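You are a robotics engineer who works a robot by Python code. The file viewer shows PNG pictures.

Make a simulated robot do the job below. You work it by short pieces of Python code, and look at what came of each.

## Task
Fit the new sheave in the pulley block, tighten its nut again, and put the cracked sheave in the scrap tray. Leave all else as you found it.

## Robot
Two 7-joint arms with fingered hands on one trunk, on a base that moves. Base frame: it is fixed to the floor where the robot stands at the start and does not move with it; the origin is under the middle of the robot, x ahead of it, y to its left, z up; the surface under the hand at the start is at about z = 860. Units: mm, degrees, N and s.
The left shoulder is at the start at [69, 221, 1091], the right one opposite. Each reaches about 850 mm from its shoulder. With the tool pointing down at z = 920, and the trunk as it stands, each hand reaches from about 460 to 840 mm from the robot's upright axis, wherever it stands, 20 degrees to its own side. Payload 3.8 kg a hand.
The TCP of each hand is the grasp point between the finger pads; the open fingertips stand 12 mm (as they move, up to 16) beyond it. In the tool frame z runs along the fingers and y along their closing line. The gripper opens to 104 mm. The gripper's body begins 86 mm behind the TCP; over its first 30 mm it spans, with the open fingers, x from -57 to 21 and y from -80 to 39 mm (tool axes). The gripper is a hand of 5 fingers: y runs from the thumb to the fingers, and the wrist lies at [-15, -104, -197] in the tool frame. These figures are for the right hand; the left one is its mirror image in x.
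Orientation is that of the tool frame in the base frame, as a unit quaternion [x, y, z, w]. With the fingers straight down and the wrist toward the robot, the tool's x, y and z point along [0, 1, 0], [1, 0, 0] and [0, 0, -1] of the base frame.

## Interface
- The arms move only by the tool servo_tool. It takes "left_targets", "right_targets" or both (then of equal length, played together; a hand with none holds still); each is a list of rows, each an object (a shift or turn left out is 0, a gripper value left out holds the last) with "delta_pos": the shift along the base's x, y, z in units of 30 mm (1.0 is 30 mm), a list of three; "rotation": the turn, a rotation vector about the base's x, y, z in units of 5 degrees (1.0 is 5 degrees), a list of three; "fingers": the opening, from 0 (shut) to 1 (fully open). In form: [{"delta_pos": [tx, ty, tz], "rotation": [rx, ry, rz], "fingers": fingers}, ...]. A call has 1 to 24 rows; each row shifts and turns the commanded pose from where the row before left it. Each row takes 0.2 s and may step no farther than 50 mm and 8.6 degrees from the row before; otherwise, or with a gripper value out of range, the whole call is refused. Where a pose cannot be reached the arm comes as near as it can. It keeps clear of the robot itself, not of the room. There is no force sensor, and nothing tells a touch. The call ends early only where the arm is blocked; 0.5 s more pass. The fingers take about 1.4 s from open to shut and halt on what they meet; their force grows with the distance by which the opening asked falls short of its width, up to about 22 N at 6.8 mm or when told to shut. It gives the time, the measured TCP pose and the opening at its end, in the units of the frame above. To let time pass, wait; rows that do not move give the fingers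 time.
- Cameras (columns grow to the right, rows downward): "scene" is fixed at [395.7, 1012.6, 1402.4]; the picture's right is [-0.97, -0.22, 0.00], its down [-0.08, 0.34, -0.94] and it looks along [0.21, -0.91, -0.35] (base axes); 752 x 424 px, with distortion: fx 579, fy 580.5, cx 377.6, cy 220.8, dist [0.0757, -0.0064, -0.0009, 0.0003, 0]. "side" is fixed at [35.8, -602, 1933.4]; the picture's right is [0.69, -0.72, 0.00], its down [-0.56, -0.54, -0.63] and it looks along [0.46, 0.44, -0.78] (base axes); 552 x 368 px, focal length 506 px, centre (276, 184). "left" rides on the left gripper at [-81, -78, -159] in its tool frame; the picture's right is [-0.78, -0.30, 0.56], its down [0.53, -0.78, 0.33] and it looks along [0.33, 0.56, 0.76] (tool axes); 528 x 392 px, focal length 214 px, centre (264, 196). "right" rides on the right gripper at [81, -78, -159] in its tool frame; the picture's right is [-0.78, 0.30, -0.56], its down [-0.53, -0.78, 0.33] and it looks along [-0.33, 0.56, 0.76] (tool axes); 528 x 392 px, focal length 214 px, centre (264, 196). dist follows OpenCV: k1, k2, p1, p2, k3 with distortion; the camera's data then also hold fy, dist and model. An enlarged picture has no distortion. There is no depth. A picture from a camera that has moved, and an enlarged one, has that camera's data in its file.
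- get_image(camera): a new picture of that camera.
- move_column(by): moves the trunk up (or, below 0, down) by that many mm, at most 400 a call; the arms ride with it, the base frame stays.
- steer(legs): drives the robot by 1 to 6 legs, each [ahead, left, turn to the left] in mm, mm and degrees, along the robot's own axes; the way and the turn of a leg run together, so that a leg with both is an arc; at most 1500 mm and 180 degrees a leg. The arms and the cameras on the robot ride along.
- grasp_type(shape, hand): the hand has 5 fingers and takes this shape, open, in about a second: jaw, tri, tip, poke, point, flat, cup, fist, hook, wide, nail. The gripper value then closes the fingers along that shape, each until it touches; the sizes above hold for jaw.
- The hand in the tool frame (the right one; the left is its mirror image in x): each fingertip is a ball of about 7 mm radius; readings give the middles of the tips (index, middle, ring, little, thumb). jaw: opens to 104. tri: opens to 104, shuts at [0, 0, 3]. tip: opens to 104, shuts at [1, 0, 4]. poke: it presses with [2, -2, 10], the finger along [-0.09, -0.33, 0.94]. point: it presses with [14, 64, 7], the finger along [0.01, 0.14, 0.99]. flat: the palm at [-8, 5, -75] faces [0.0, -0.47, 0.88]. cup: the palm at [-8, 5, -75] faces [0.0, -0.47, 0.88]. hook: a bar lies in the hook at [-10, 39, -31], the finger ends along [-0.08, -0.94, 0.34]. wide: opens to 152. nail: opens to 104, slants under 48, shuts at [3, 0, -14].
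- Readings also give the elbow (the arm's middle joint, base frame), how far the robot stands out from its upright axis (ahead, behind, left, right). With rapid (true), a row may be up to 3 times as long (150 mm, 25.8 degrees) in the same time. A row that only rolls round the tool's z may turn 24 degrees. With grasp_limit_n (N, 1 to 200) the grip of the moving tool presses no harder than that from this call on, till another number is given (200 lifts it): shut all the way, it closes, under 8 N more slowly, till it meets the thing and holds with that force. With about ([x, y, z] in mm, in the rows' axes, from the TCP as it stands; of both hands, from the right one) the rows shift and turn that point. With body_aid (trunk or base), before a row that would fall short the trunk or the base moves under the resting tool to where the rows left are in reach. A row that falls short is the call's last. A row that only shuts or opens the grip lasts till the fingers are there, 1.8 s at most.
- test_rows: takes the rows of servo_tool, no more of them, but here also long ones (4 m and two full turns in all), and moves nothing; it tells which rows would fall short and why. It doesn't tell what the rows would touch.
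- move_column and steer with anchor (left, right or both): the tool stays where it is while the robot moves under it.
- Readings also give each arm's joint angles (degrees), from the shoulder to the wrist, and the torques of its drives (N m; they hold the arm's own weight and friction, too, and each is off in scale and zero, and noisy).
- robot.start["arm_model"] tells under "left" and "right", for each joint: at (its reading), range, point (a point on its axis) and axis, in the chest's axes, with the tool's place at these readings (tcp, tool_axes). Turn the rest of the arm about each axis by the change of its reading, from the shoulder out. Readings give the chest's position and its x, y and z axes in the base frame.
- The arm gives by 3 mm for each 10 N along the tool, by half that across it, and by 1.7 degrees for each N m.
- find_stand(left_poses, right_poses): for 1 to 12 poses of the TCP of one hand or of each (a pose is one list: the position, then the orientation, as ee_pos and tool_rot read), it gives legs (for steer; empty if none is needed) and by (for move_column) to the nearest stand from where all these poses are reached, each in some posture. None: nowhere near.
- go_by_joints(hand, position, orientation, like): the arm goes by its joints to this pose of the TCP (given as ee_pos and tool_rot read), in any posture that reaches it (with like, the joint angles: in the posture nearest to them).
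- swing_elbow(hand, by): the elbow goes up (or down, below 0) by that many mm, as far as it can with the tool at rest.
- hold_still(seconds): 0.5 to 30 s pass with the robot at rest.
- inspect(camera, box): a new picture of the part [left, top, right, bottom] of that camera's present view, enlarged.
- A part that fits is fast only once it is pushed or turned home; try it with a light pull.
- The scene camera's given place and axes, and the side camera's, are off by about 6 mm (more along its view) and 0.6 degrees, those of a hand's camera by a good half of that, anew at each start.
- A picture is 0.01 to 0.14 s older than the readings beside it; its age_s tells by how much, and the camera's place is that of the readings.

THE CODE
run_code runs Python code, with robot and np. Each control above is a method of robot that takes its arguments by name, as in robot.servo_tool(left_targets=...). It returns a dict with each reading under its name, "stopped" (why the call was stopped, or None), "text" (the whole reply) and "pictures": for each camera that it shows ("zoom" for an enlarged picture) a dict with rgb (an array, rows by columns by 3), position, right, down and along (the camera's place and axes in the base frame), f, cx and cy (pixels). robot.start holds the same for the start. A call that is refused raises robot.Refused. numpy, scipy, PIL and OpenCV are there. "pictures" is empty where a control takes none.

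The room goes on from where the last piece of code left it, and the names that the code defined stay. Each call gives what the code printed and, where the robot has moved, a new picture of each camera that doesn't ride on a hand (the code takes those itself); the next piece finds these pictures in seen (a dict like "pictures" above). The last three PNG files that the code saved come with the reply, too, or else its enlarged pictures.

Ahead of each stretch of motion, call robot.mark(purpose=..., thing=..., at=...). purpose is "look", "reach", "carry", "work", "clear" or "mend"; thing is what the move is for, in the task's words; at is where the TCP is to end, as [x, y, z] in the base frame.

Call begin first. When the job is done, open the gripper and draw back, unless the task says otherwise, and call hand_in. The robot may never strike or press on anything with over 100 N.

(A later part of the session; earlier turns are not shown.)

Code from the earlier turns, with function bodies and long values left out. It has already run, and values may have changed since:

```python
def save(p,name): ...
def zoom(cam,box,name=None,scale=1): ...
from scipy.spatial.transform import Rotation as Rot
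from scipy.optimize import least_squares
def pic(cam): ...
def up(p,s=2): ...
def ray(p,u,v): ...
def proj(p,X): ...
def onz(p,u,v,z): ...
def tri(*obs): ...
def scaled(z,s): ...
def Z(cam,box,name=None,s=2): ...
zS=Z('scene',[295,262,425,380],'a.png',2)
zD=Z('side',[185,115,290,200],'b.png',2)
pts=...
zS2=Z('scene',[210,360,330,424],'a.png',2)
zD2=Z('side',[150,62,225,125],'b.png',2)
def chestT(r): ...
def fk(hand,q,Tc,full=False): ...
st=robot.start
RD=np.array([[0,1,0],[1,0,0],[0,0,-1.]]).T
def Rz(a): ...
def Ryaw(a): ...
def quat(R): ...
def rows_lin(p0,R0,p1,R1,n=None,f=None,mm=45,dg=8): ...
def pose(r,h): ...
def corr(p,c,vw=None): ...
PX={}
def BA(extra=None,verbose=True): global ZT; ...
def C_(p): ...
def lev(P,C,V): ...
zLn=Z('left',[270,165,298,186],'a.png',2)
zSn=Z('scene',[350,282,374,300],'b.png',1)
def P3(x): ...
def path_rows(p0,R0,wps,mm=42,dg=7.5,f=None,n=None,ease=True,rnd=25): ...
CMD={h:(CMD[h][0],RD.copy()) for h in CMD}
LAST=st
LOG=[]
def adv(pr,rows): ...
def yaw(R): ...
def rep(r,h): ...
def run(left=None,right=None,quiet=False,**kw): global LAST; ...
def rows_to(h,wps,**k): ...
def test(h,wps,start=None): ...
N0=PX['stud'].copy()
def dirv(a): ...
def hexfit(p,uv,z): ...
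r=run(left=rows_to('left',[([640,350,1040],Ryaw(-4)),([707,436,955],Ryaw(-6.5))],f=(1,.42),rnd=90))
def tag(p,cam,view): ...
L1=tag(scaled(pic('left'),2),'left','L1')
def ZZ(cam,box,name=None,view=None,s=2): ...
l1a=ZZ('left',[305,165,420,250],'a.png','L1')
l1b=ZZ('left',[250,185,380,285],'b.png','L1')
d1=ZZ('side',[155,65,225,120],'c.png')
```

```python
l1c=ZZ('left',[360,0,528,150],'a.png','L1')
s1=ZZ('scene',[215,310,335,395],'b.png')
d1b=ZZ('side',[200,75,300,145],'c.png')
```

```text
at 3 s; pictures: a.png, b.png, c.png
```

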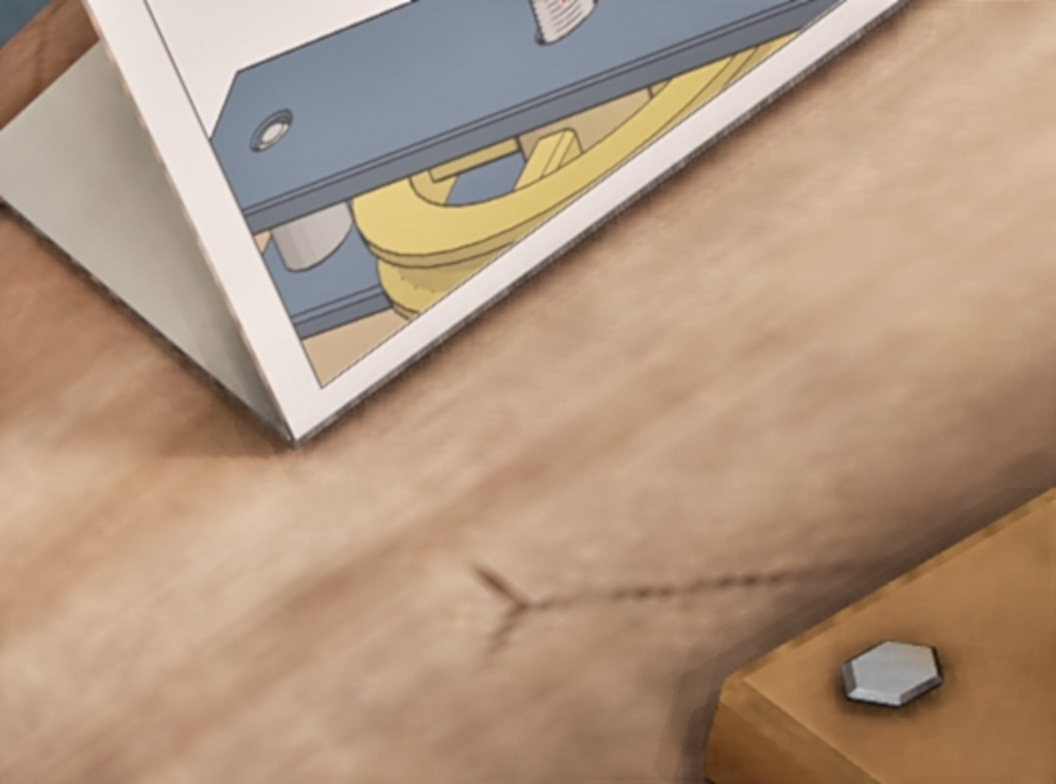

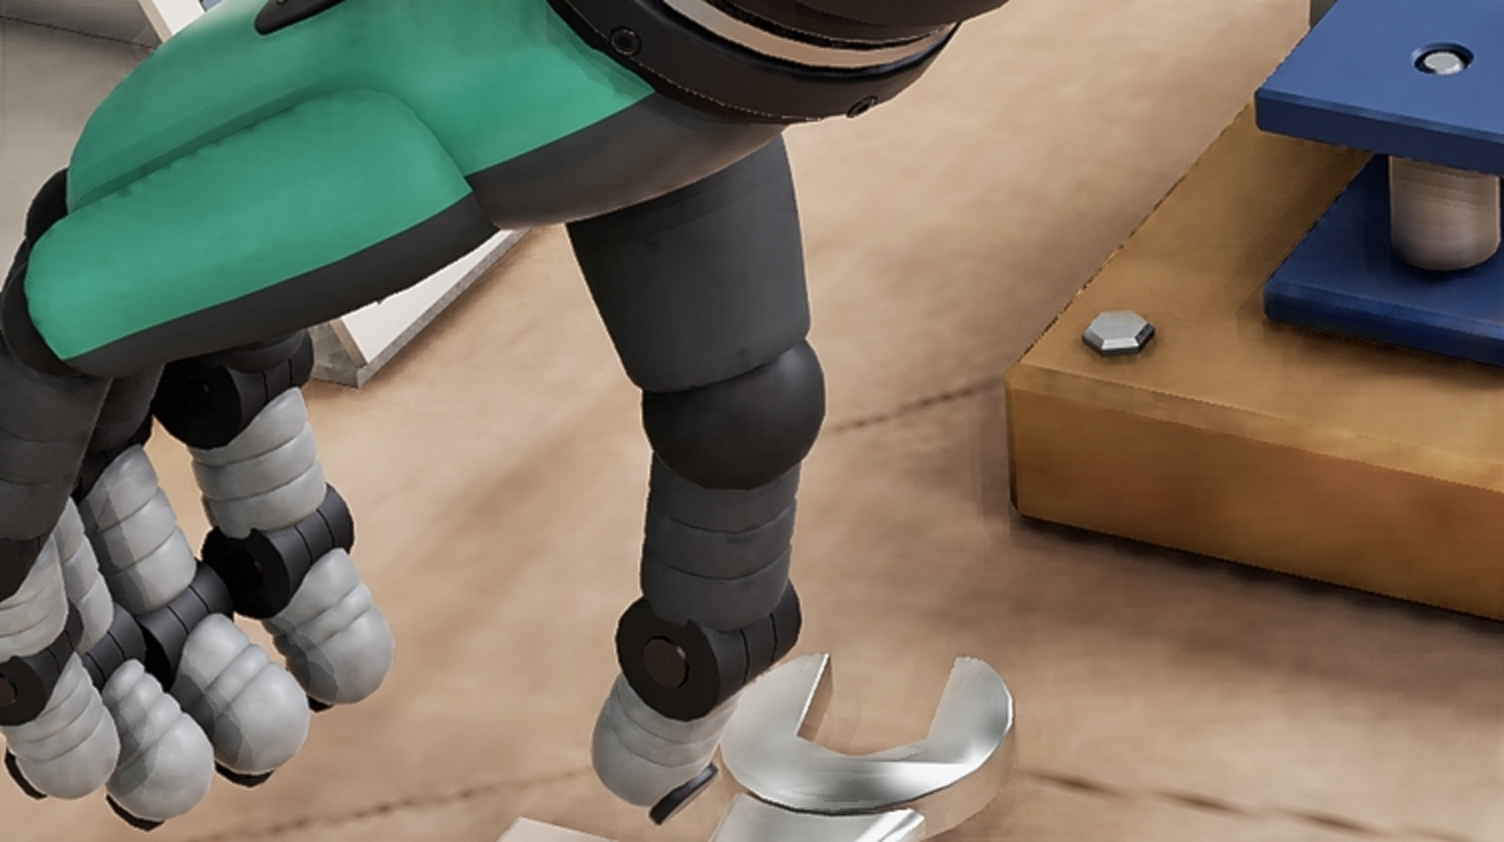

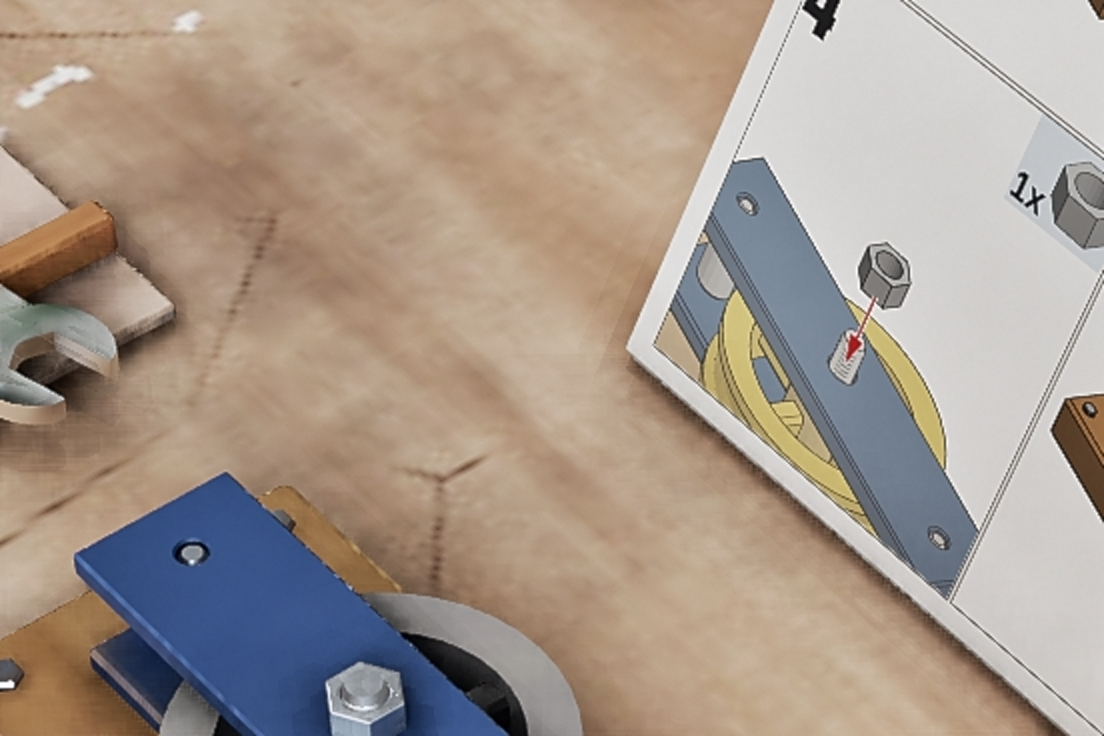

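```python
del pts['jawF'];PX.pop('jawF')
pts.update({
'bLf':[(l1c,891,671),(zS,409,578)],
't_Y2':[(l1c,522,604),(zS,147,669),(d1b,442,478)],
'card4':[(l1c,272,130),(d1b,747,204)],
'card5':[(l1c,321,387),(d1b,654,344)],
'jIF':[(l1a,614,326),(zS2,869,329),(d1,722,560)],
'jIN':[(l1a,768,444),(zS2,1033,333),(d1,667,601)],
'jTF':[(l1a,759,187),(zS2,905,224),(d1,793,592)],
'jTN':[(l1a,932,306),(zS2,1071,230),(d1,735,644)],
'rbolt':[(l1b,362,286),(d1,629,350)],
'nine':[(l1a,380,553),(zS2,787,521),(d1,603,490)],
'idx1':[(s1,338,647),(d1,542,106),(l1b,147,200)],
'thb1':[(s1,650,748),(d1,340,188)],
})
pts['stud']=[(zLn,384,347),(zSn,379,161),(zD,505,215)]
pts['railF'].append((l1a,106,258));pts['boardF'].append((l1a,398,139))
pts['cLn']=pts['cLn'][:2]
p1,R1=pose(r,'left');ft=P3(r['left_fingertips'])
KN={'idx1':p1+R1@ft[0],'thb1':p1+R1@ft[4]}
def ext(P,C,V):
    return lev(P,C,V)+[(P['bLf'][2]-P['bRn'][2])/.3]+[x for k in KN for x in (P[k]-KN[k])/.9]
BA(ext);print(KN)
```

```text
stud [633.9 136.3 946.5] [0.1, 0.2, 0.6]
pinR [624.6  58.8 932.8] [0.2, 1.1, 0.7]
pinL [643.1 213.9 932.8] [0.3, 0.4]
bRn [576.3  32.6 891.2] [0.2, 0.5, 1.1, 0.6]
bLn [602.1 250.8 891.2] [0.2, 0.6, 0.6]
bRf [665.6  21.6 891.3] [0.3, 1.4, 1.8]
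cRf [646.2  36.6 932.6] [0.6, 1.1, 0.8]
cRn [598.   41.8 932.4] [1.3, 0.8, 1.4]
cLn [621.1 235.7 932.5] [0.5, 1.0]
cLf [669.5 230.2 932.5] [0.2, 0.3]
crack [580.2 147.  923.5] [0.5, 0.7, 1.1]
t_w1 [ 752.4 -188.8  859.3] [0.7, 0.5, 0.7, 0.7]
t_w2 [ 727.6 -254.8  859.3] [0.4, 0.4, 0.4, 0.6]
t_r1 [ 728.9 -188.6  859.4] [0.1, 0.9, 0.4, 0.7]
t_r2 [ 704.9 -162.1  859.3] [0.2, 0.4, 0.6, 1.1]
t_r3 [ 748.3 -118.4  859.4] [0.9, 0.4, 0.5, 0.8]
t_r4 [743.8 -69.7 859.3] [0.4, 0.3, 0.4, 0.5]
t_r5 [734.1 -66.1 859.4] [0.7, 0.3, 0.6, 0.8]
t_r6 [ 653.3 -255.   859.4] [0.2, 1.0, 0.4, 0.2]
t_w3 [ 764.9 -411.9  859.4] [0.7, 1.3, 1.1]
card1 [ 800.2 -157.7  901.3] [0.2, 0.2, 0.4, 0.5]
card2 [ 821.7 -160.1  939.6] [0.7, 0.4, 0.5, 0.2]
card3 [ 781.4 -168.4  871. ] [0.8, 0.7, 0.9, 0.6]
lab1 [ 792.4 -294.9  891.8] [0.1, 0.5, 0.5]
lab2 [ 788.8 -375.   891.6] [1.9, 1.6, 1.5]
hub [ 675.3 -383.6  883.1] [1.1, 1.2, 4.6]
railF [749.3 385.6 884.3] [3.4, 8.5, 20.5]
boardF [749.3 350.1 864.9] [0.4, 1.2, 0.8]
t_Y [538.6  92.3 859.3] [2.0, 0.7, 1.3]
bLf [691.8 240.2 891.2] [0.1, 0.4]
t_Y2 [757.1 243.6 859.5] [1.8, 1.7, 2.4]
card4 [855.2 216.3 918.1] [0.0, 0.1]
card5 [830.5 230.7 871.4] [0.3, 0.3]
jIF [704.4 347.8 885.3] [3.1, 2.0, 3.7]
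jIN [685.  344.8 885.9] [0.3, 0.9, 2.8]
jTF [708.  327.4 885.3] [0.5, 0.1, 1.3]
jTN [687.6 324.2 885.4] [2.1, 3.9, 1.1]
rbolt [748.5 435.  866.3] [0.6, 0.8]
nine [699.2 383.1 885.4] [4.0, 2.3, 3.9]
idx1 [731.4 428.9 951.7] [0.3, 1.3, 0.9]
thb1 [682.  440.1 951.8] [0.6, 0.9]
{'scene': [0.85, -2.03, -5.25, 0.1, -0.52, 0.02], 'side': [-0.8, -0.02, 1.49, -0.42, -0.03, -0.08], 'left': [-1.53, 0.18, 2.36, -0.09, -0.23, -0.06], 'right': [-0.73, 0.06, -4.87, 0.01, -0.18, 0.07]} table 859.3627785020186
stud [633.9 136.3 946.5] sd [1.  0.8 0.7]
{'idx1': array([733.1, 428.7, 951.5]), 'thb1': array([679.8, 440.9, 952.1])}
at 3 s; pictures: none, as the robot has not moved
```

```python
pts['railF']=pts['railF'][:2]
c=C_(l1b)
far=[onz(c,u,v,883.5) for u,v in [(260,530),(460,414),(660,302)]]
near=[onz(c,u,v,881.5) for u,v in [(325,641),(540,538),(750,444)]]
print(far,near)
ring=onz(C_(zD2),298,153,887)
jd=(PX['jTF']-PX['jIF']+PX['jTN']-PX['jIN']);jd[2]=0;jd/=np.linalg.norm(jd)
JC=(PX['jIF']+PX['jIN'])/2+jd*5.5
ax=ring-JC;ax[2]=0;print('JC',JC,'ring',ring,np.linalg.norm(ax),'handle dir',np.degrees(np.arctan2(ax[1],ax[0])),'jaw dir',np.degrees(np.arctan2(jd[1],jd[0])))
ax/=np.linalg.norm(ax);nx=np.array([ax[1],-ax[0],0])
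for q in far+near:print(round((q-JC)@ax,1),round((q-JC)@nx,1))
for uv in [(660,300),(720,265),(115,590),(160,570)]:
    q=onz(c,*uv,879);print('rail',round((q-JC)@ax,1),round((q-JC)@nx,1))
print(JC+ax*100)
```

```text
[array([717.2, 463.9, 883.5]), array([713.6, 427.3, 883.5]), array([709.9, 394.3, 883.5])] [array([698.3, 463.3, 881.5]), array([693. , 427.2, 881.5]), array([687.7, 395.9, 881.5])]
JC [695.5 340.9 885.6] ring [718.2 543.2 887. ] 203.55923713027457 handle dir 83.6087133231483 jaw dir -81.41923143830519
124.7 7.8
87.9 8.3
54.7 8.3
121.9 -10.9
85.5 -12.1
53.8 -13.9
rail 55.3 10.2
rail 45.7 10.4
rail 155.1 12.6
rail 146.0 11.8
[706.7 440.2 885.6]
at 3 s; pictures: none, as the robot has not moved
```

```python
G_sp=np.array([706.3,444.3,884.4]);Y_sp=-6.4
r=run(left=rows_to('left',[(G_sp+[0,0,30],Ryaw(Y_sp)),(G_sp,Ryaw(Y_sp))],mm=25))
print(r['left_fingertips'])
l2=ZZ('left',[220,130,440,290],'a.png','L2')
s2=ZZ('scene',[190,340,340,424],'b.png',s=1)
d2=ZZ('side',[155,65,225,120],'c.png')
```

```text
t=4.1 left pos [707.2 444.7 884.4] yaw -6.5 err [0.9 0.4 0. ] [ 0.2 -0.  -0.1] w 42.8 stop None
   q [82.9, 45.7, -49.2, 47.7, 69.5, -63.8, -13.0] tq [16.09, 2.35, 5.11, 4.06, 0.51, 1.12, -0.17] chest [29.5, 0.9, 1101.1]
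[[-5.6, 29.2, 4.1], [10.4, 28.6, 4.0], [27.1, 29.5, 0.5], [42.2, 31.4, -11.8], [-0.5, -29.2, 3.3]]
at 4 s; pictures: scene, side, a.png, b.png, c.png
```

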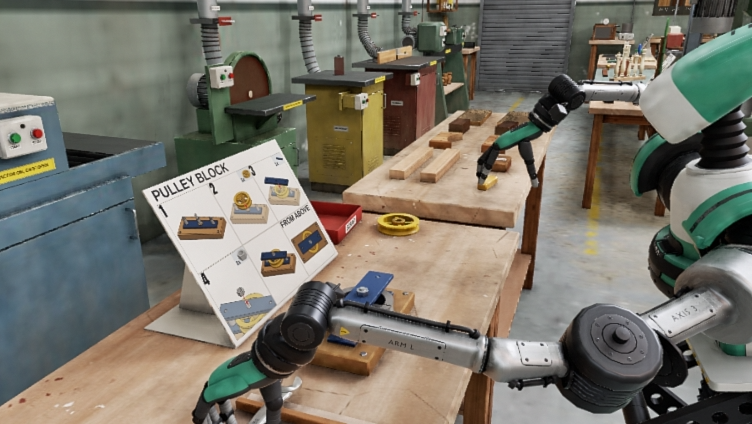

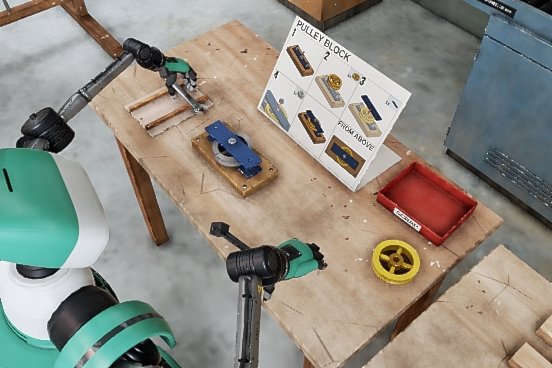

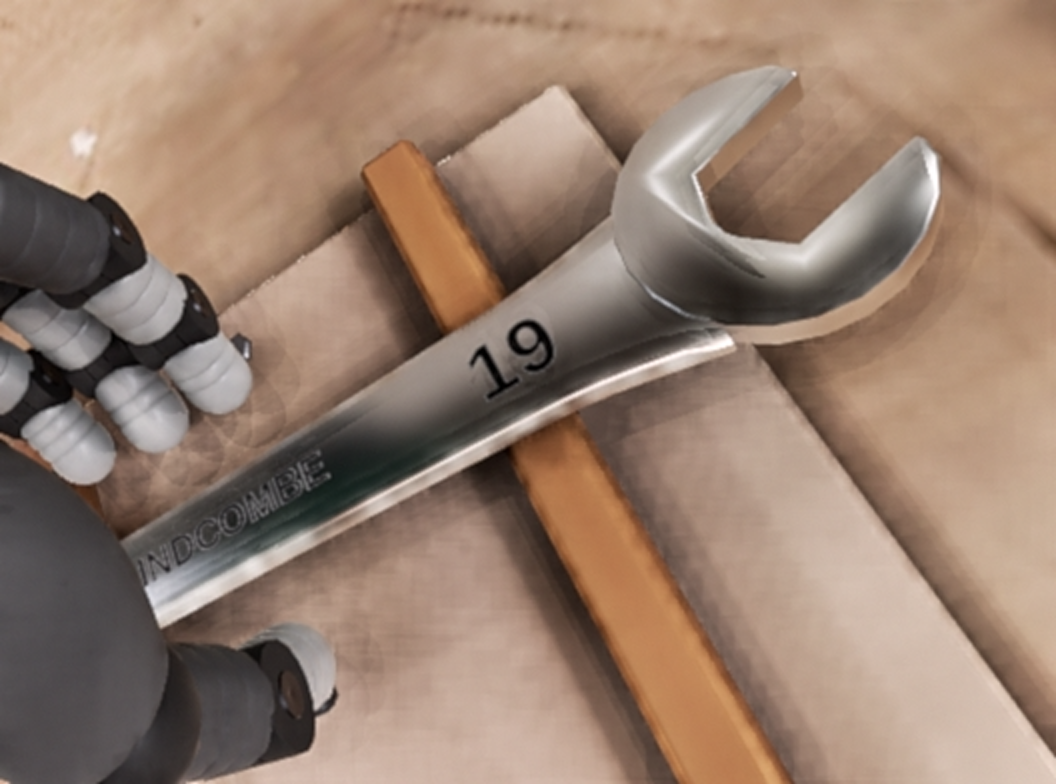

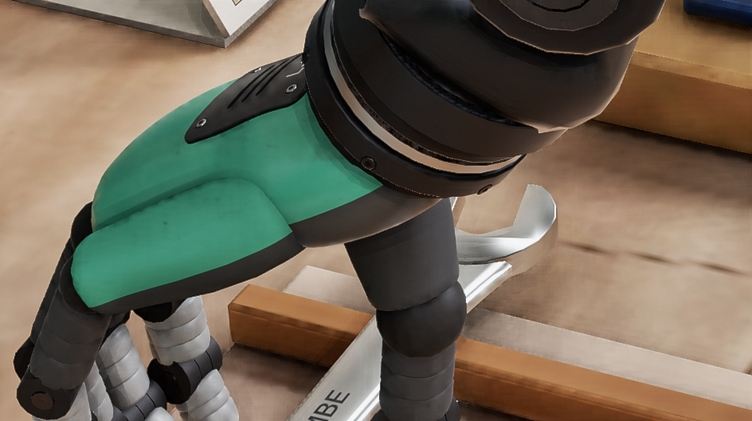

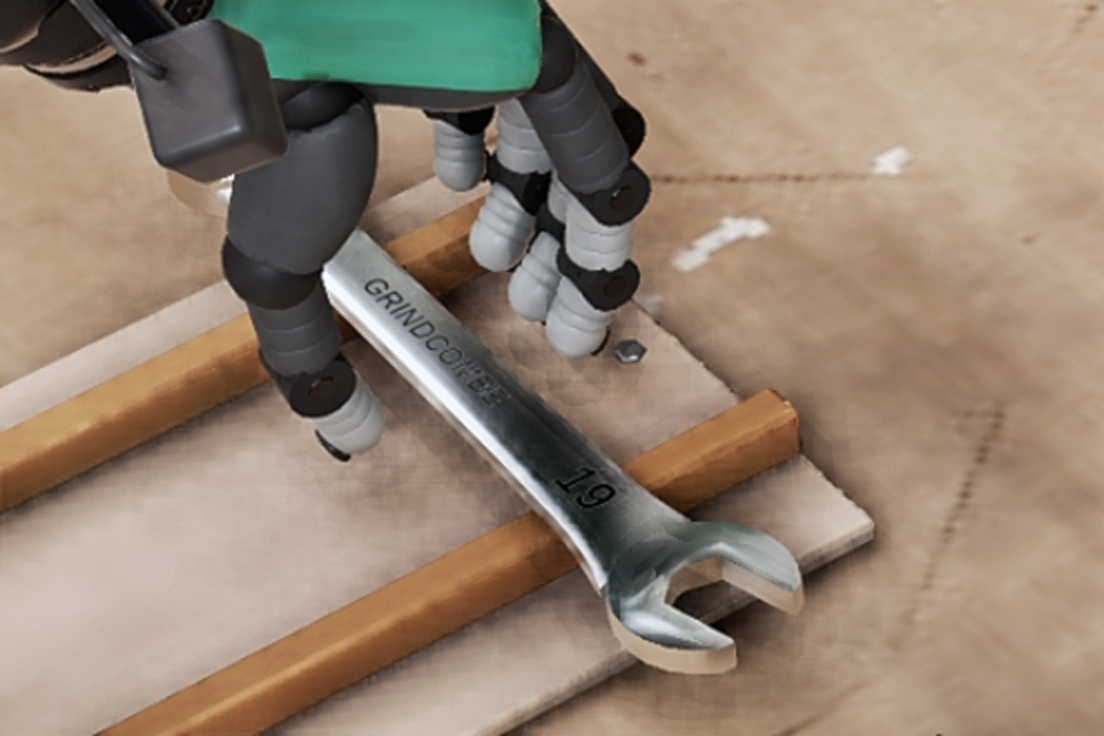

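```python
for k,uv in {'jIF':(693,175),'jIN':(802,242),'jTF':(797,71),'jTN':(921,137),'nine':(535,342),'boardF':(559,86)}.items():pts[k].append((l2,*uv))
BA(ext,verbose=False)
for k in ('jIF','jIN','jTF','jTN','nine'):print(k,PX[k],proj(C_(l2),PX[k]))
r=run(left=[{'fingers':0}])
print(r['left_fingertips'])
l3=ZZ('left',[220,130,440,290],'a.png','L3')
d3=ZZ('side',[155,65,225,120],'c.png')
```

```text
{'scene': [0.74, -1.7, -4.6, 0.11, -0.52, 0.03], 'side': [-1.39, -1.33, 1.52, -0.47, -0.01, -0.07], 'left': [-1.5, 0.39, 2.35, -0.07, -0.26, -0.03], 'right': [-0.81, -0.06, -4.95, 0.01, -0.18, 0.07]} table 859.3947117155808
stud [633.9 136.4 946.5] sd [1.  0.8 0.7]
jIF [704.5 347.9 885.4] [[695.8 174.7]]
jIN [685.  344.8 886. ] [[802.3 243.1]]
jTF [708.  327.3 885.3] [[797.   72.1]]
jTN [687.7 324.2 885.4] [[920.3 138.1]]
nine [699.  383.  885.3] [[532.4 337.6]]
t=5.7 left pos [707.1 444.8 884.3] yaw -6.5 err [ 0.8  0.5 -0.1] [ 0.2 -0.  -0.1] w 11.6 stop None
   q [82.9, 45.7, -49.2, 47.6, 69.5, -63.8, -13.0] tq [15.8, 2.02, 5.2, 3.74, 0.55, 1.11, -0.15] chest [29.4, 0.9, 1101.1]
[[-5.4, 13.1, 4.2], [11.0, 12.0, 4.1], [28.4, 10.3, 1.2], [43.1, 9.5, -11.7], [-1.6, -16.9, 3.7]]
at 6 s; pictures: scene, side, a.png, c.png
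```

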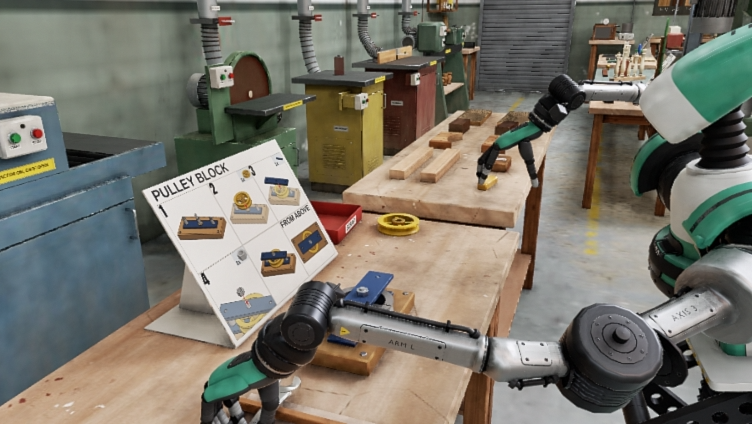

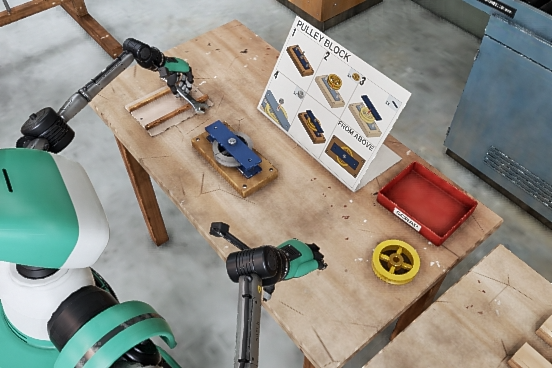

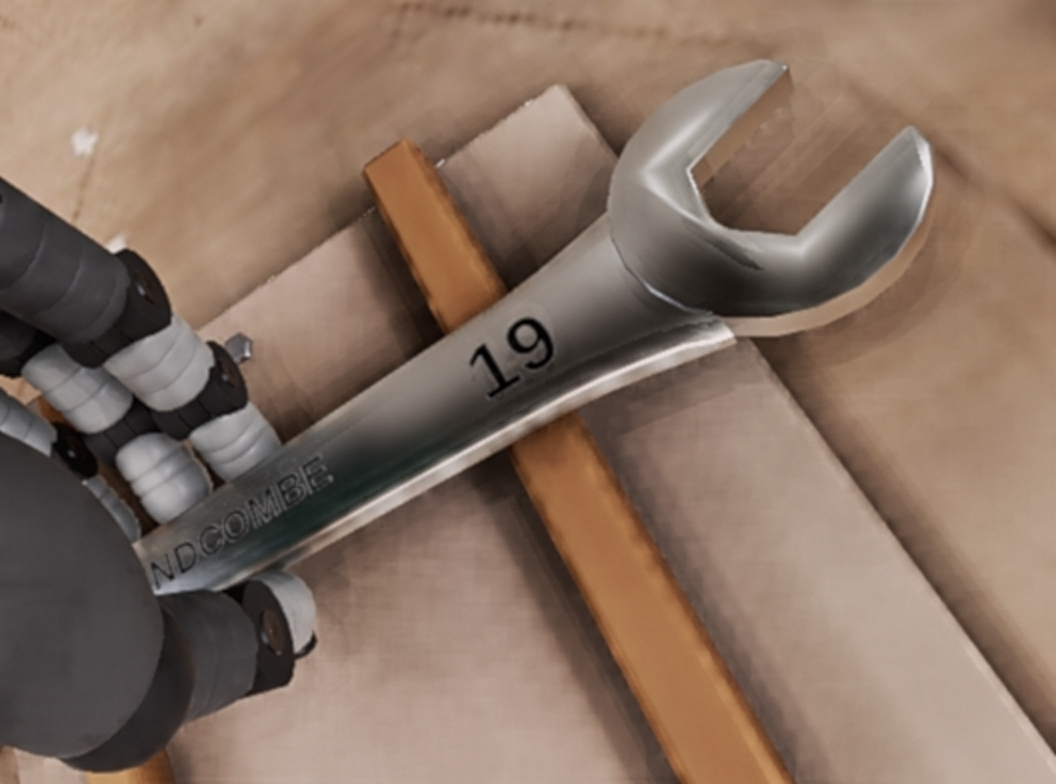

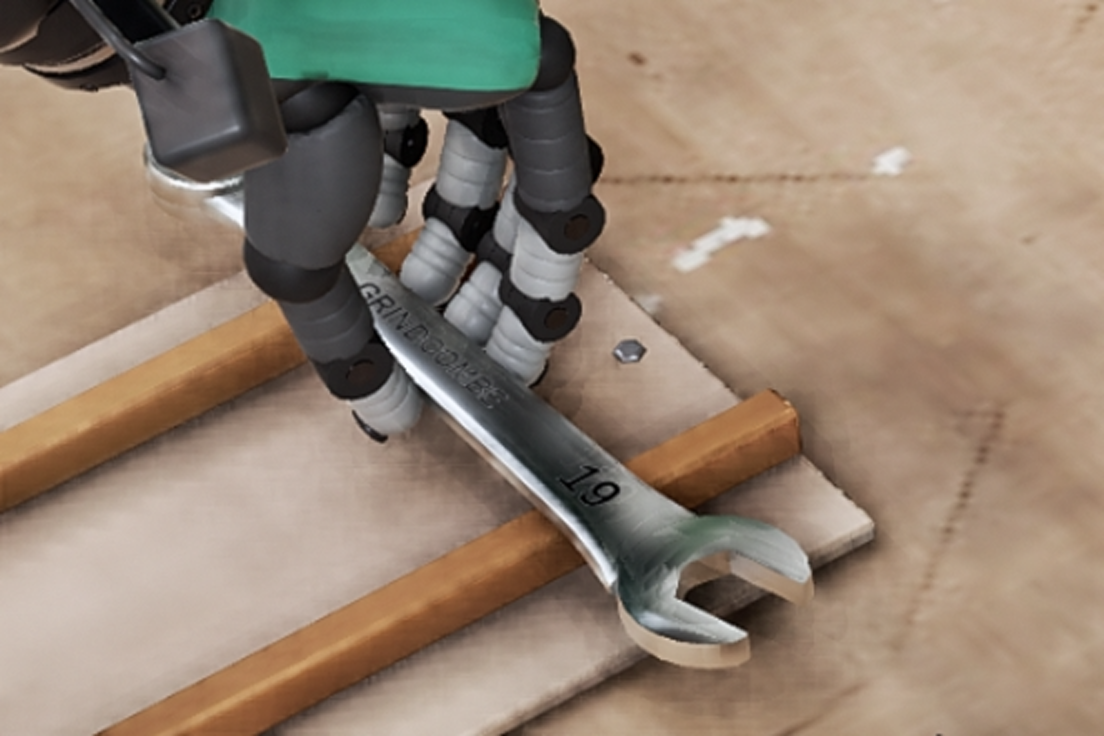

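```python
p3,R3=pose(r,'left')
JW=np.array([onz(C_(l3),u,v,885.5) for u,v in [(688,167),(799,235),(787,65),(912,126)]])
def jawframe(Q):
    jd=(Q[2]-Q[0]+Q[3]-Q[1]);jd/=np.linalg.norm(jd)
    return (Q[0]+Q[1])/2+jd*5.5,jd
jc,jd=jawframe(JW);print(JW,jc,np.degrees(np.arctan2(jd[1],jd[0])))
JT=(JW-p3)@R3; jcT,jdT=jawframe(JT);print('tool',JT,jcT,jdT)
NC,NA,_,_=hexfit(C_(zLn),[(370,219),(537,212),(585,374),(466,530),(298,532),(250,380)],942.8);print(NC,NA)
ZP=932.6
joff=np.degrees(np.arctan2(jd[1],jd[0]))-yaw(R3);print('joff',joff)
JD=NA-60;Yh=JD-joff;print('yaw',Yh)
def tcp_for_jaw(Jtop,R): return P3(Jtop)-R@jcT
Rj=Ryaw(Yh)
pre=tcp_for_jaw(np.r_[NC[:2],ZP+9+9]-33*dirv(JD),Rj);print(pre)
wps=[(CMD['left'][0]+[0,0,60],Ryaw(Y_sp)),([590,330,985],Ryaw(30)),(pre+[-8,10,30],Rj),(pre,Rj)]
test('left',wps)
robot.mark(purpose='carry',thing='spanner',at=[float(v) for v in pre])
r=run(left=rows_to('left',wps,mm=36,dg=7,rnd=45))
print(r['left_fingertips'])
l4=ZZ('left',[300,60,528,230],'a.png','L4')
s4=ZZ('scene',[330,270,450,338],'b.png')
d4=ZZ('side',[190,120,265,170],'c.png')
```

```text
[[706.3 347.9 885.5]
 [686.4 344.1 885.5]
 [709.9 327.4 885.5]
 [689.8 323.5 885.5]] [697.3 340.6 885.5] -80.44180473434467
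tool [[ -96.4   10.1   -1.5]
 [-102.3   -9.2   -1.5]
 [-116.3   16.    -1.5]
 [-122.4   -3.5   -1.5]] [-104.7    2.    -1.5] [-1.   0.3 -0. ]
[634.1 136.5 942.8] 53.228372005202246
joff -73.95631172147237
yaw 67.18468372667462
[504.  179.1 949.1]
every row is in reach
left fingertips at the last pose, as now bent (base frame): [[514.0, 189.0, 946.0], [498.0, 195.0, 946.0], [482.0, 200.0, 949.0], [468.0, 205.0, 962.0], [498.0, 164.0, 947.0]]
t=9.0 left pos [502.1 180.4 949.5] yaw 67.3 err [-1.9  1.3  0.4] [ 0.3 -0.1  0.1] w 1.1 stop None
   q [122.3, 38.7, -104.1, 109.5, 77.8, -110.2, 131.9] tq [13.79, -2.13, 7.62, -1.48, -0.45, 0.27, -0.27] chest [28.8, 0.3, 1101.4]
[[-5.1, 11.9, 4.8], [9.8, -1.2, 0.3], [27.7, 1.9, -0.1], [41.5, 3.2, -11.0], [-11.2, 0.9, 0.0]]
at 9 s; pictures: scene, side, a.png, b.png, c.png
```

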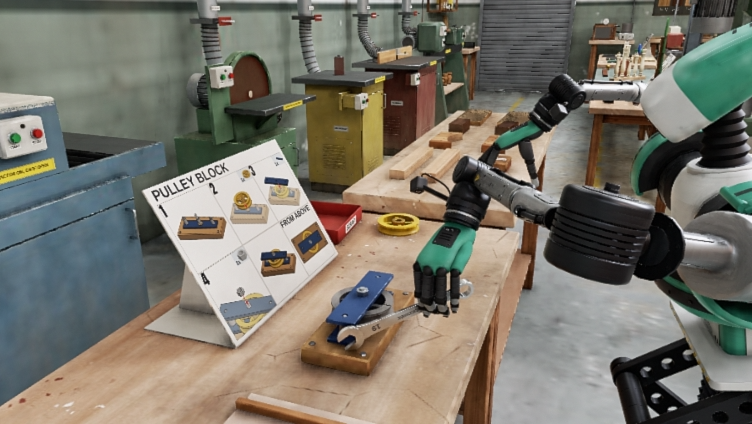

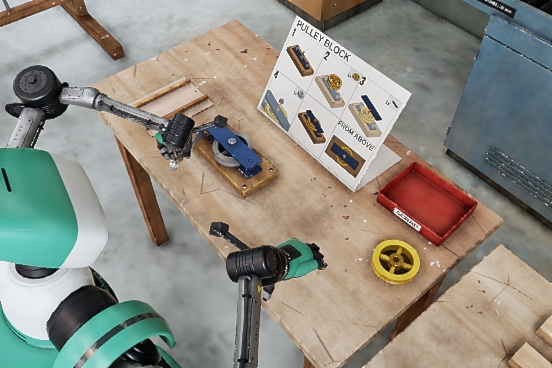

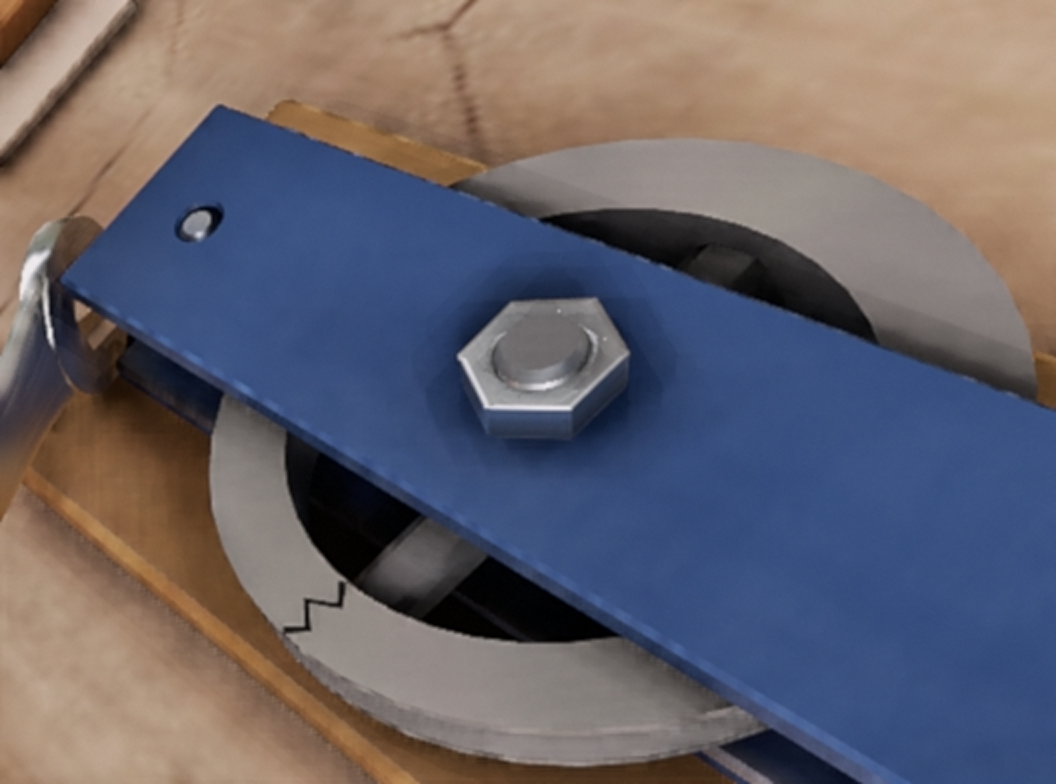

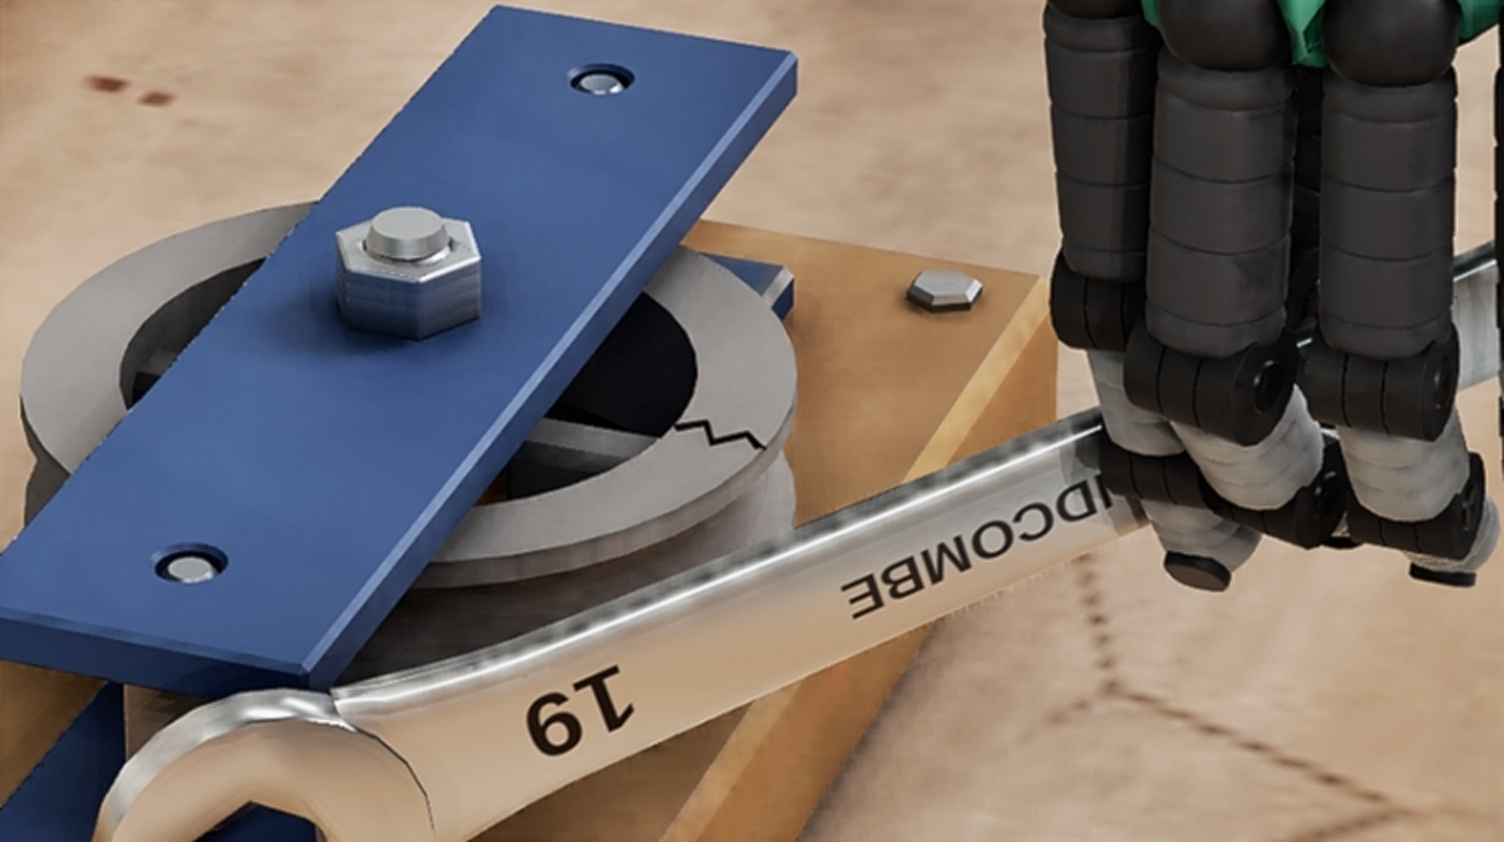

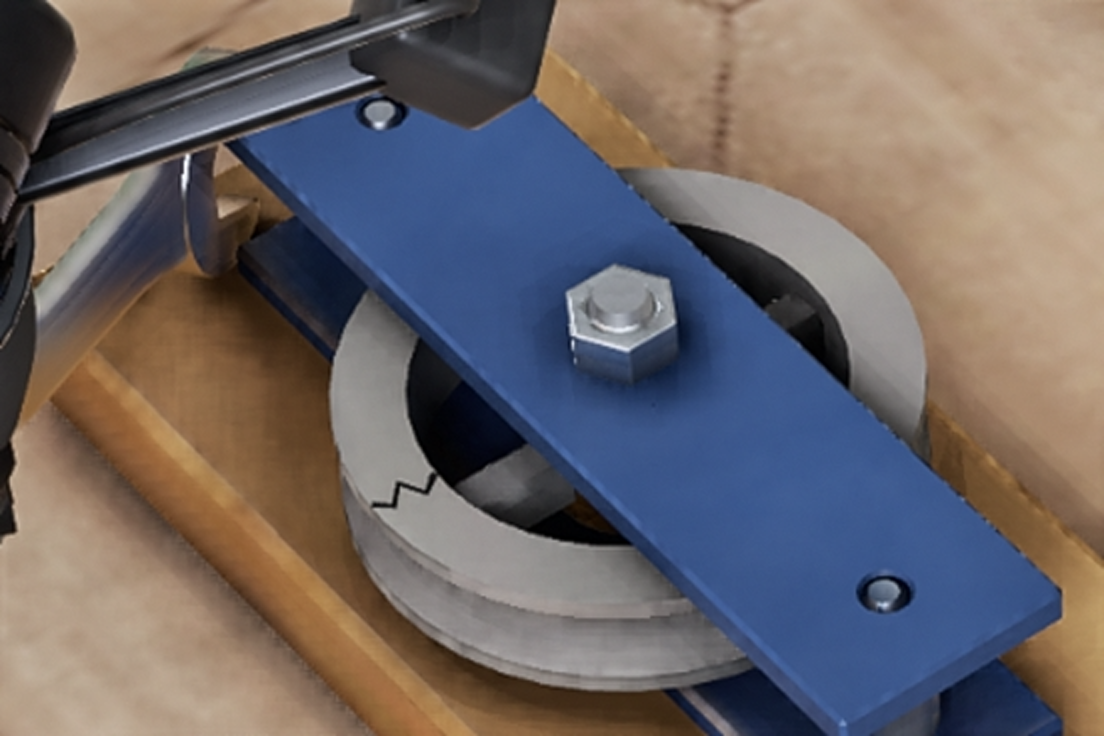

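```python
s5=ZZ('scene',[315,265,495,367],'a.png')
L4=tag(scaled(pic('left'),2),'left','L4');save(L4,'b.png')
r5=tag(scaled(pic('right'),2),'right','R5');save(r5,'c.png')
```

```text
at 9 s; pictures: a.png, b.png, c.png
```

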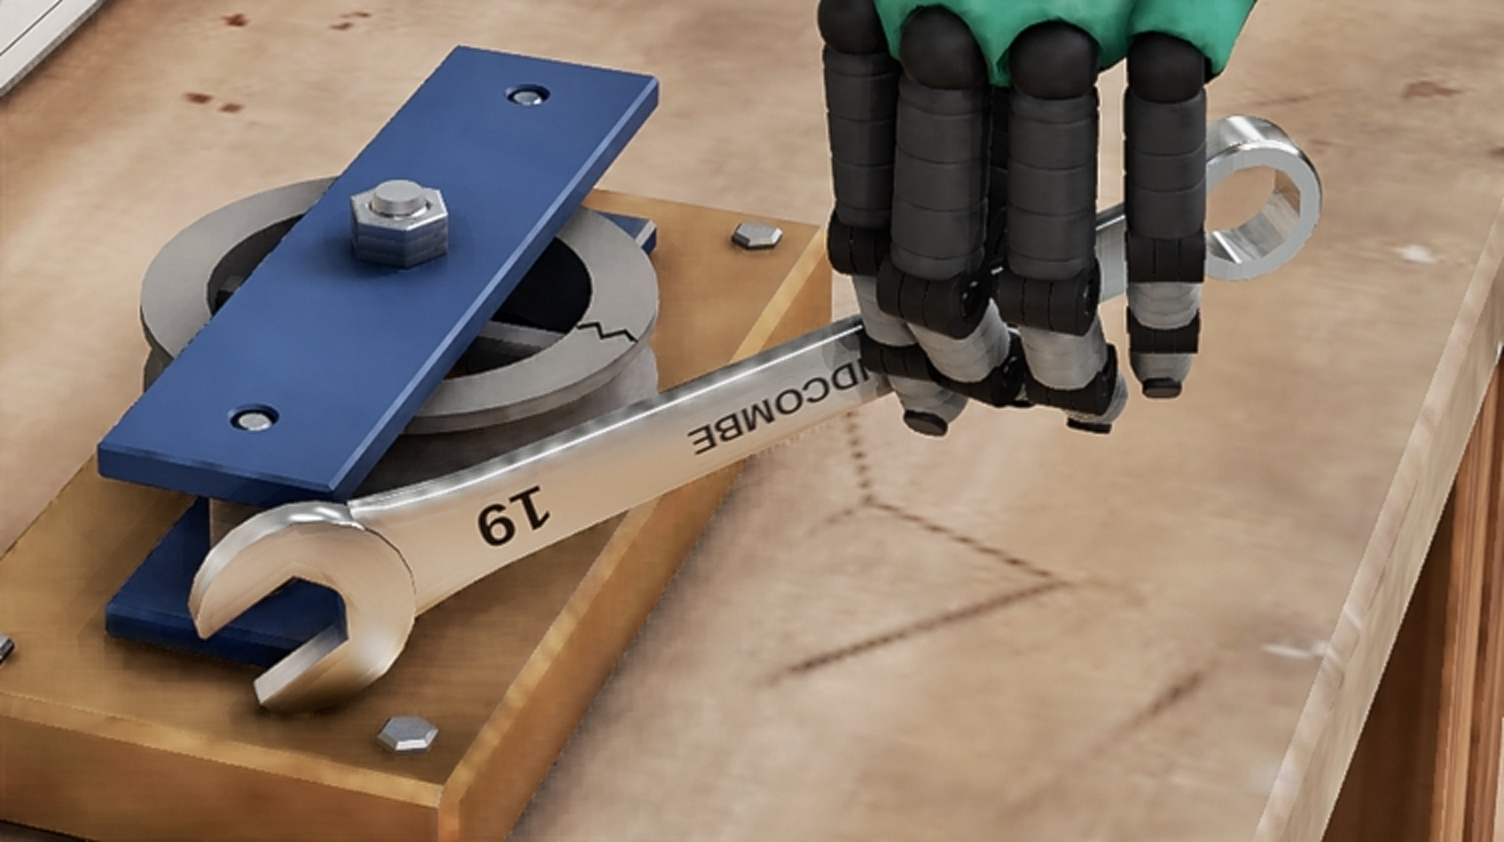

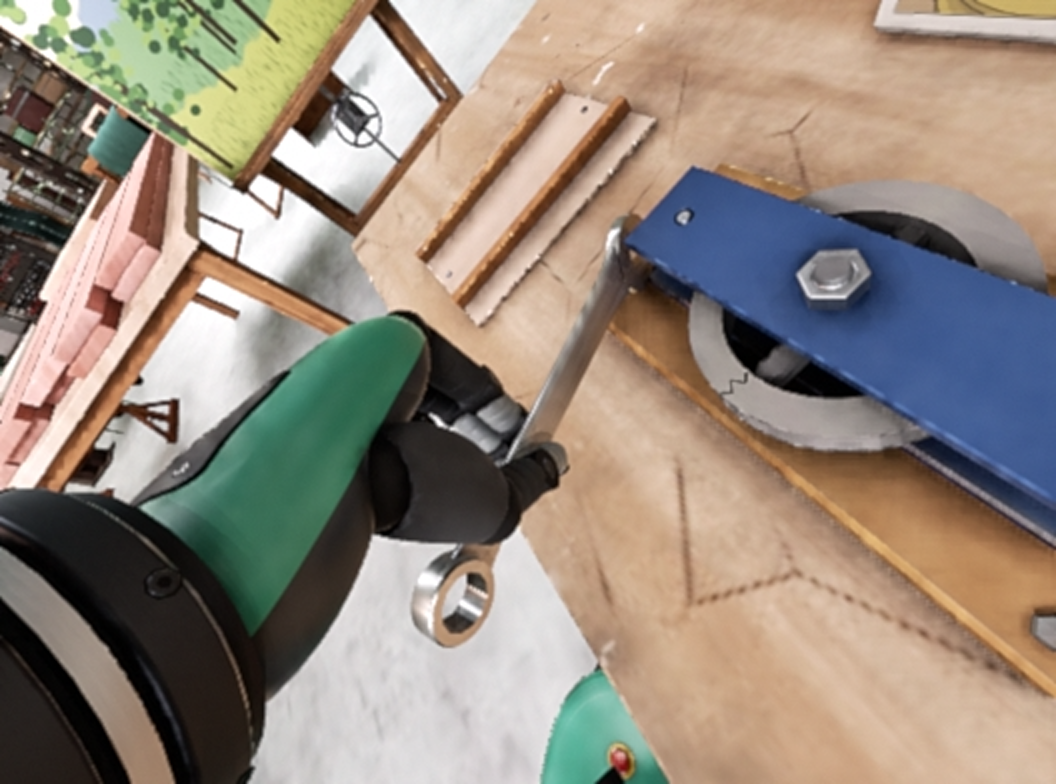

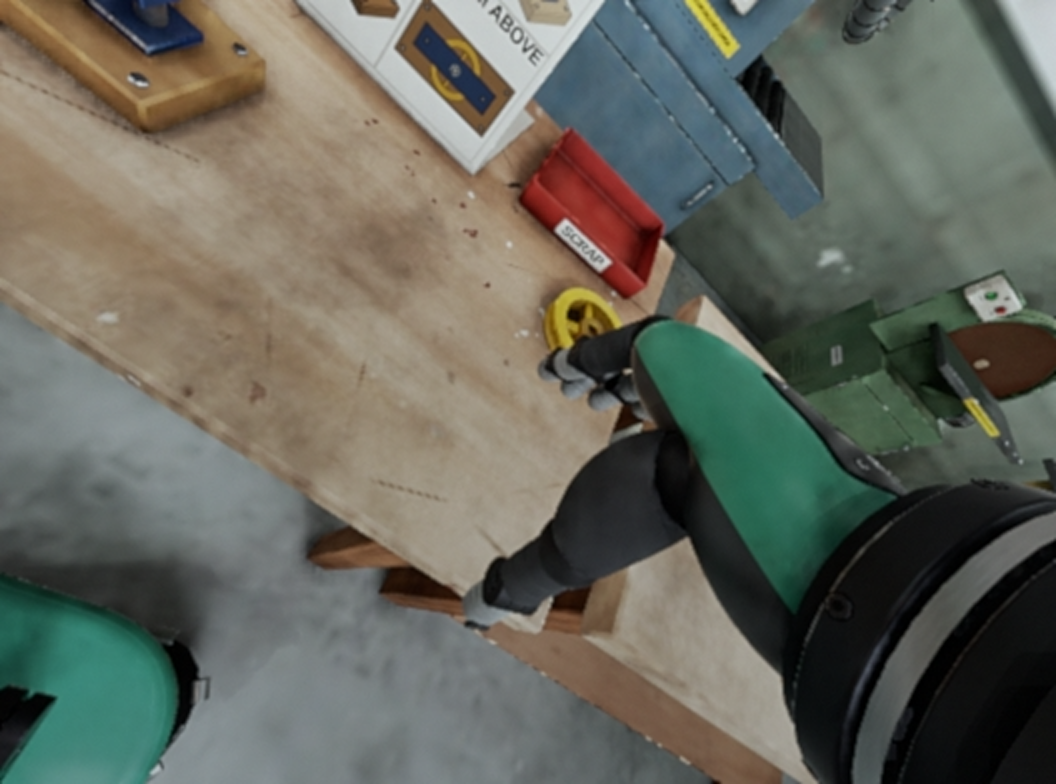

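```python
for k,uv in {'stud':(541,343),'pinL':(199,222),'cLf':(220,105),'cLn':(62,279),'crack':(284,631),'t_Y2':(445,27)}.items():pts[k].append((l4,*uv))
BA(ext,verbose=False)
for k in ('stud','pinL','cLf','cLn','crack','t_Y2'):print(k,PX[k],proj(C_(l4),PX[k]))
l5=ZZ('left',[190,90,350,330],'a.png','L4')
r4=LAST
SM={k:PX[k].copy() for k in('jIF','jIN','jTF','jTN','nine')}
for k in SM:SM[k][2]=885.5
SM['ringT']=onz(C_(zD2),298,153,887.5);SM['ringB']=SM['ringT']-[0,0,11]
JC0,jd0=jawframe(np.array([SM[k] for k in('jIF','jIN','jTF','jTN')]))
ax0=SM['ringT']-JC0;ax0[2]=0;ax0/=np.linalg.norm(ax0)
RS0=np.stack([ax0,np.cross([0,0,1],ax0),[0,0,1]],1)   # spanner frame: x to ring, z top face
SM={k:(v-JC0)@RS0 for k,v in SM.items()};print(SM)
def fitpose(M,obs,p0,R0,prior=None):
    def res(x):
        R=Rot.from_rotvec(x[3:]).as_matrix()@R0;r=[]
        for p,k,u,v in obs:r+=list(proj(p,x[:3]+R@(M[k] if isinstance(k,str) else P3(k)))[0]-[u,v])
        if prior:r+=list(prior(x[:3],R))
        return r
    s=least_squares(res,np.r_[p0,0,0,0],x_scale=[1,1,1,.02,.02,.02])
    return s.x[:3],Rot.from_rotvec(s.x[3:]).as_matrix()@R0,s.fun
cs=C_(s5);cl=C_(L4)
obs=[(cs,'jTF',256,683),(cs,'jIF',347,638),(cs,'jIN',296,577),(cs,'jTN',204,638),(cs,'nine',494,534),(cs,'ringT',1250,212),(cl,'ringB',465,603)]
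xg=np.array([-.85,-.4,.33]);xg/=np.linalg.norm(xg);zg=np.array([-.42,.9,0]);zg-=xg*(zg@xg);zg/=np.linalg.norm(zg)
ps,Rs,e=fitpose(SM,obs,[615,245,910],np.stack([xg,np.cross(zg,xg),zg],1));print(ps,'\n',np.round(Rs,2).tolist(),e)
pL,RL=pose(r4,'left');print('in tool',(ps-pL)@RL,np.round(RL.T@Rs,2).tolist())
for s_ in (100,110,120,130,140,203):print(s_,(ps+Rs@[s_,0,-3.6]-pL)@RL,ps+Rs@[s_,0,-3.6])
print([ (ps+Rs@[21*np.cos(a),21*np.sin(a),-3.6])[2].round(1) for a in np.radians(range(0,360,30))])
```

```text
{'scene': [0.54, -2.44, -4.86, 0.08, -0.39, -0.03], 'side': [-0.9, 0.74, 1.43, -0.45, -0.08, 0.03], 'left': [-0.79, 0.76, 1.0, -0.19, -0.16, 0.04], 'right': [-1.01, 1.45, -6.05, -0.08, -0.21, 0.09]} table 859.4264677557102
stud [631.8 135.6 946.5] sd [0.4 0.4 0.7]
stud [631.8 135.6 946.5] [[541.  340.2]]
pinL [641.3 213.2 932.9] [[198.8 222.7]]
cLf [668.  229.  932.5] [[218.3 106.5]]
cLn [619.3 235.1 932.6] [[ 61.9 279.6]]
crack [578.  146.6 923.7] [[285.4 630.8]]
t_Y2 [754.9 243.1 859.6] [[446.3  27. ]]
{'jIF': array([ 7.9, -8.1,  0. ]), 'jIN': array([ 2.7, 10.9,  0. ]), 'jTF': array([-12.2, -13.9,   0. ]), 'jTN': array([-17.6,   6. ,   0. ]), 'nine': array([42.2,  1.2,  0. ]), 'ringT': array([202.9,   0. ,   2. ]), 'ringB': array([202.9,   0. ,  -9. ])}
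[624.8 241.8 906.8] 
 [[-0.85, 0.17, -0.5], [-0.41, 0.39, 0.82], [0.33, 0.91, -0.26]] [ 2.6  6.2 -1.5 -8.2 -3.3  4.2 -1.4  1.2  1.1 -4.3  2.6  0.7  1.   0.5]
in tool [-89.5 103.8  43.2] [[0.62, -0.0, 0.78], [-0.71, 0.43, 0.56], [-0.34, -0.9, 0.26]]
100 [-30.1  31.    8.5] [541.9 197.4 941.1]
110 [-23.9  24.    5.2] [533.4 193.3 944.4]
120 [-17.7  16.9   1.8] [524.9 189.2 947.8]
130 [-11.5   9.8  -1.6] [516.5 185.  951.1]
140 [-5.2  2.8 -4.9] [508.  180.9 954.5]
203 [ 33.9 -41.8 -26.2] [454.6 154.8 975.5]
[np.float64(914.7), np.float64(923.3), np.float64(927.7), np.float64(926.8), np.float64(920.7), np.float64(911.2), np.float64(900.7), np.float64(892.1), np.float64(887.7), np.float64(888.7), np.float64(894.8), np.float64(904.3)]
at 9 s; pictures: a.png
```

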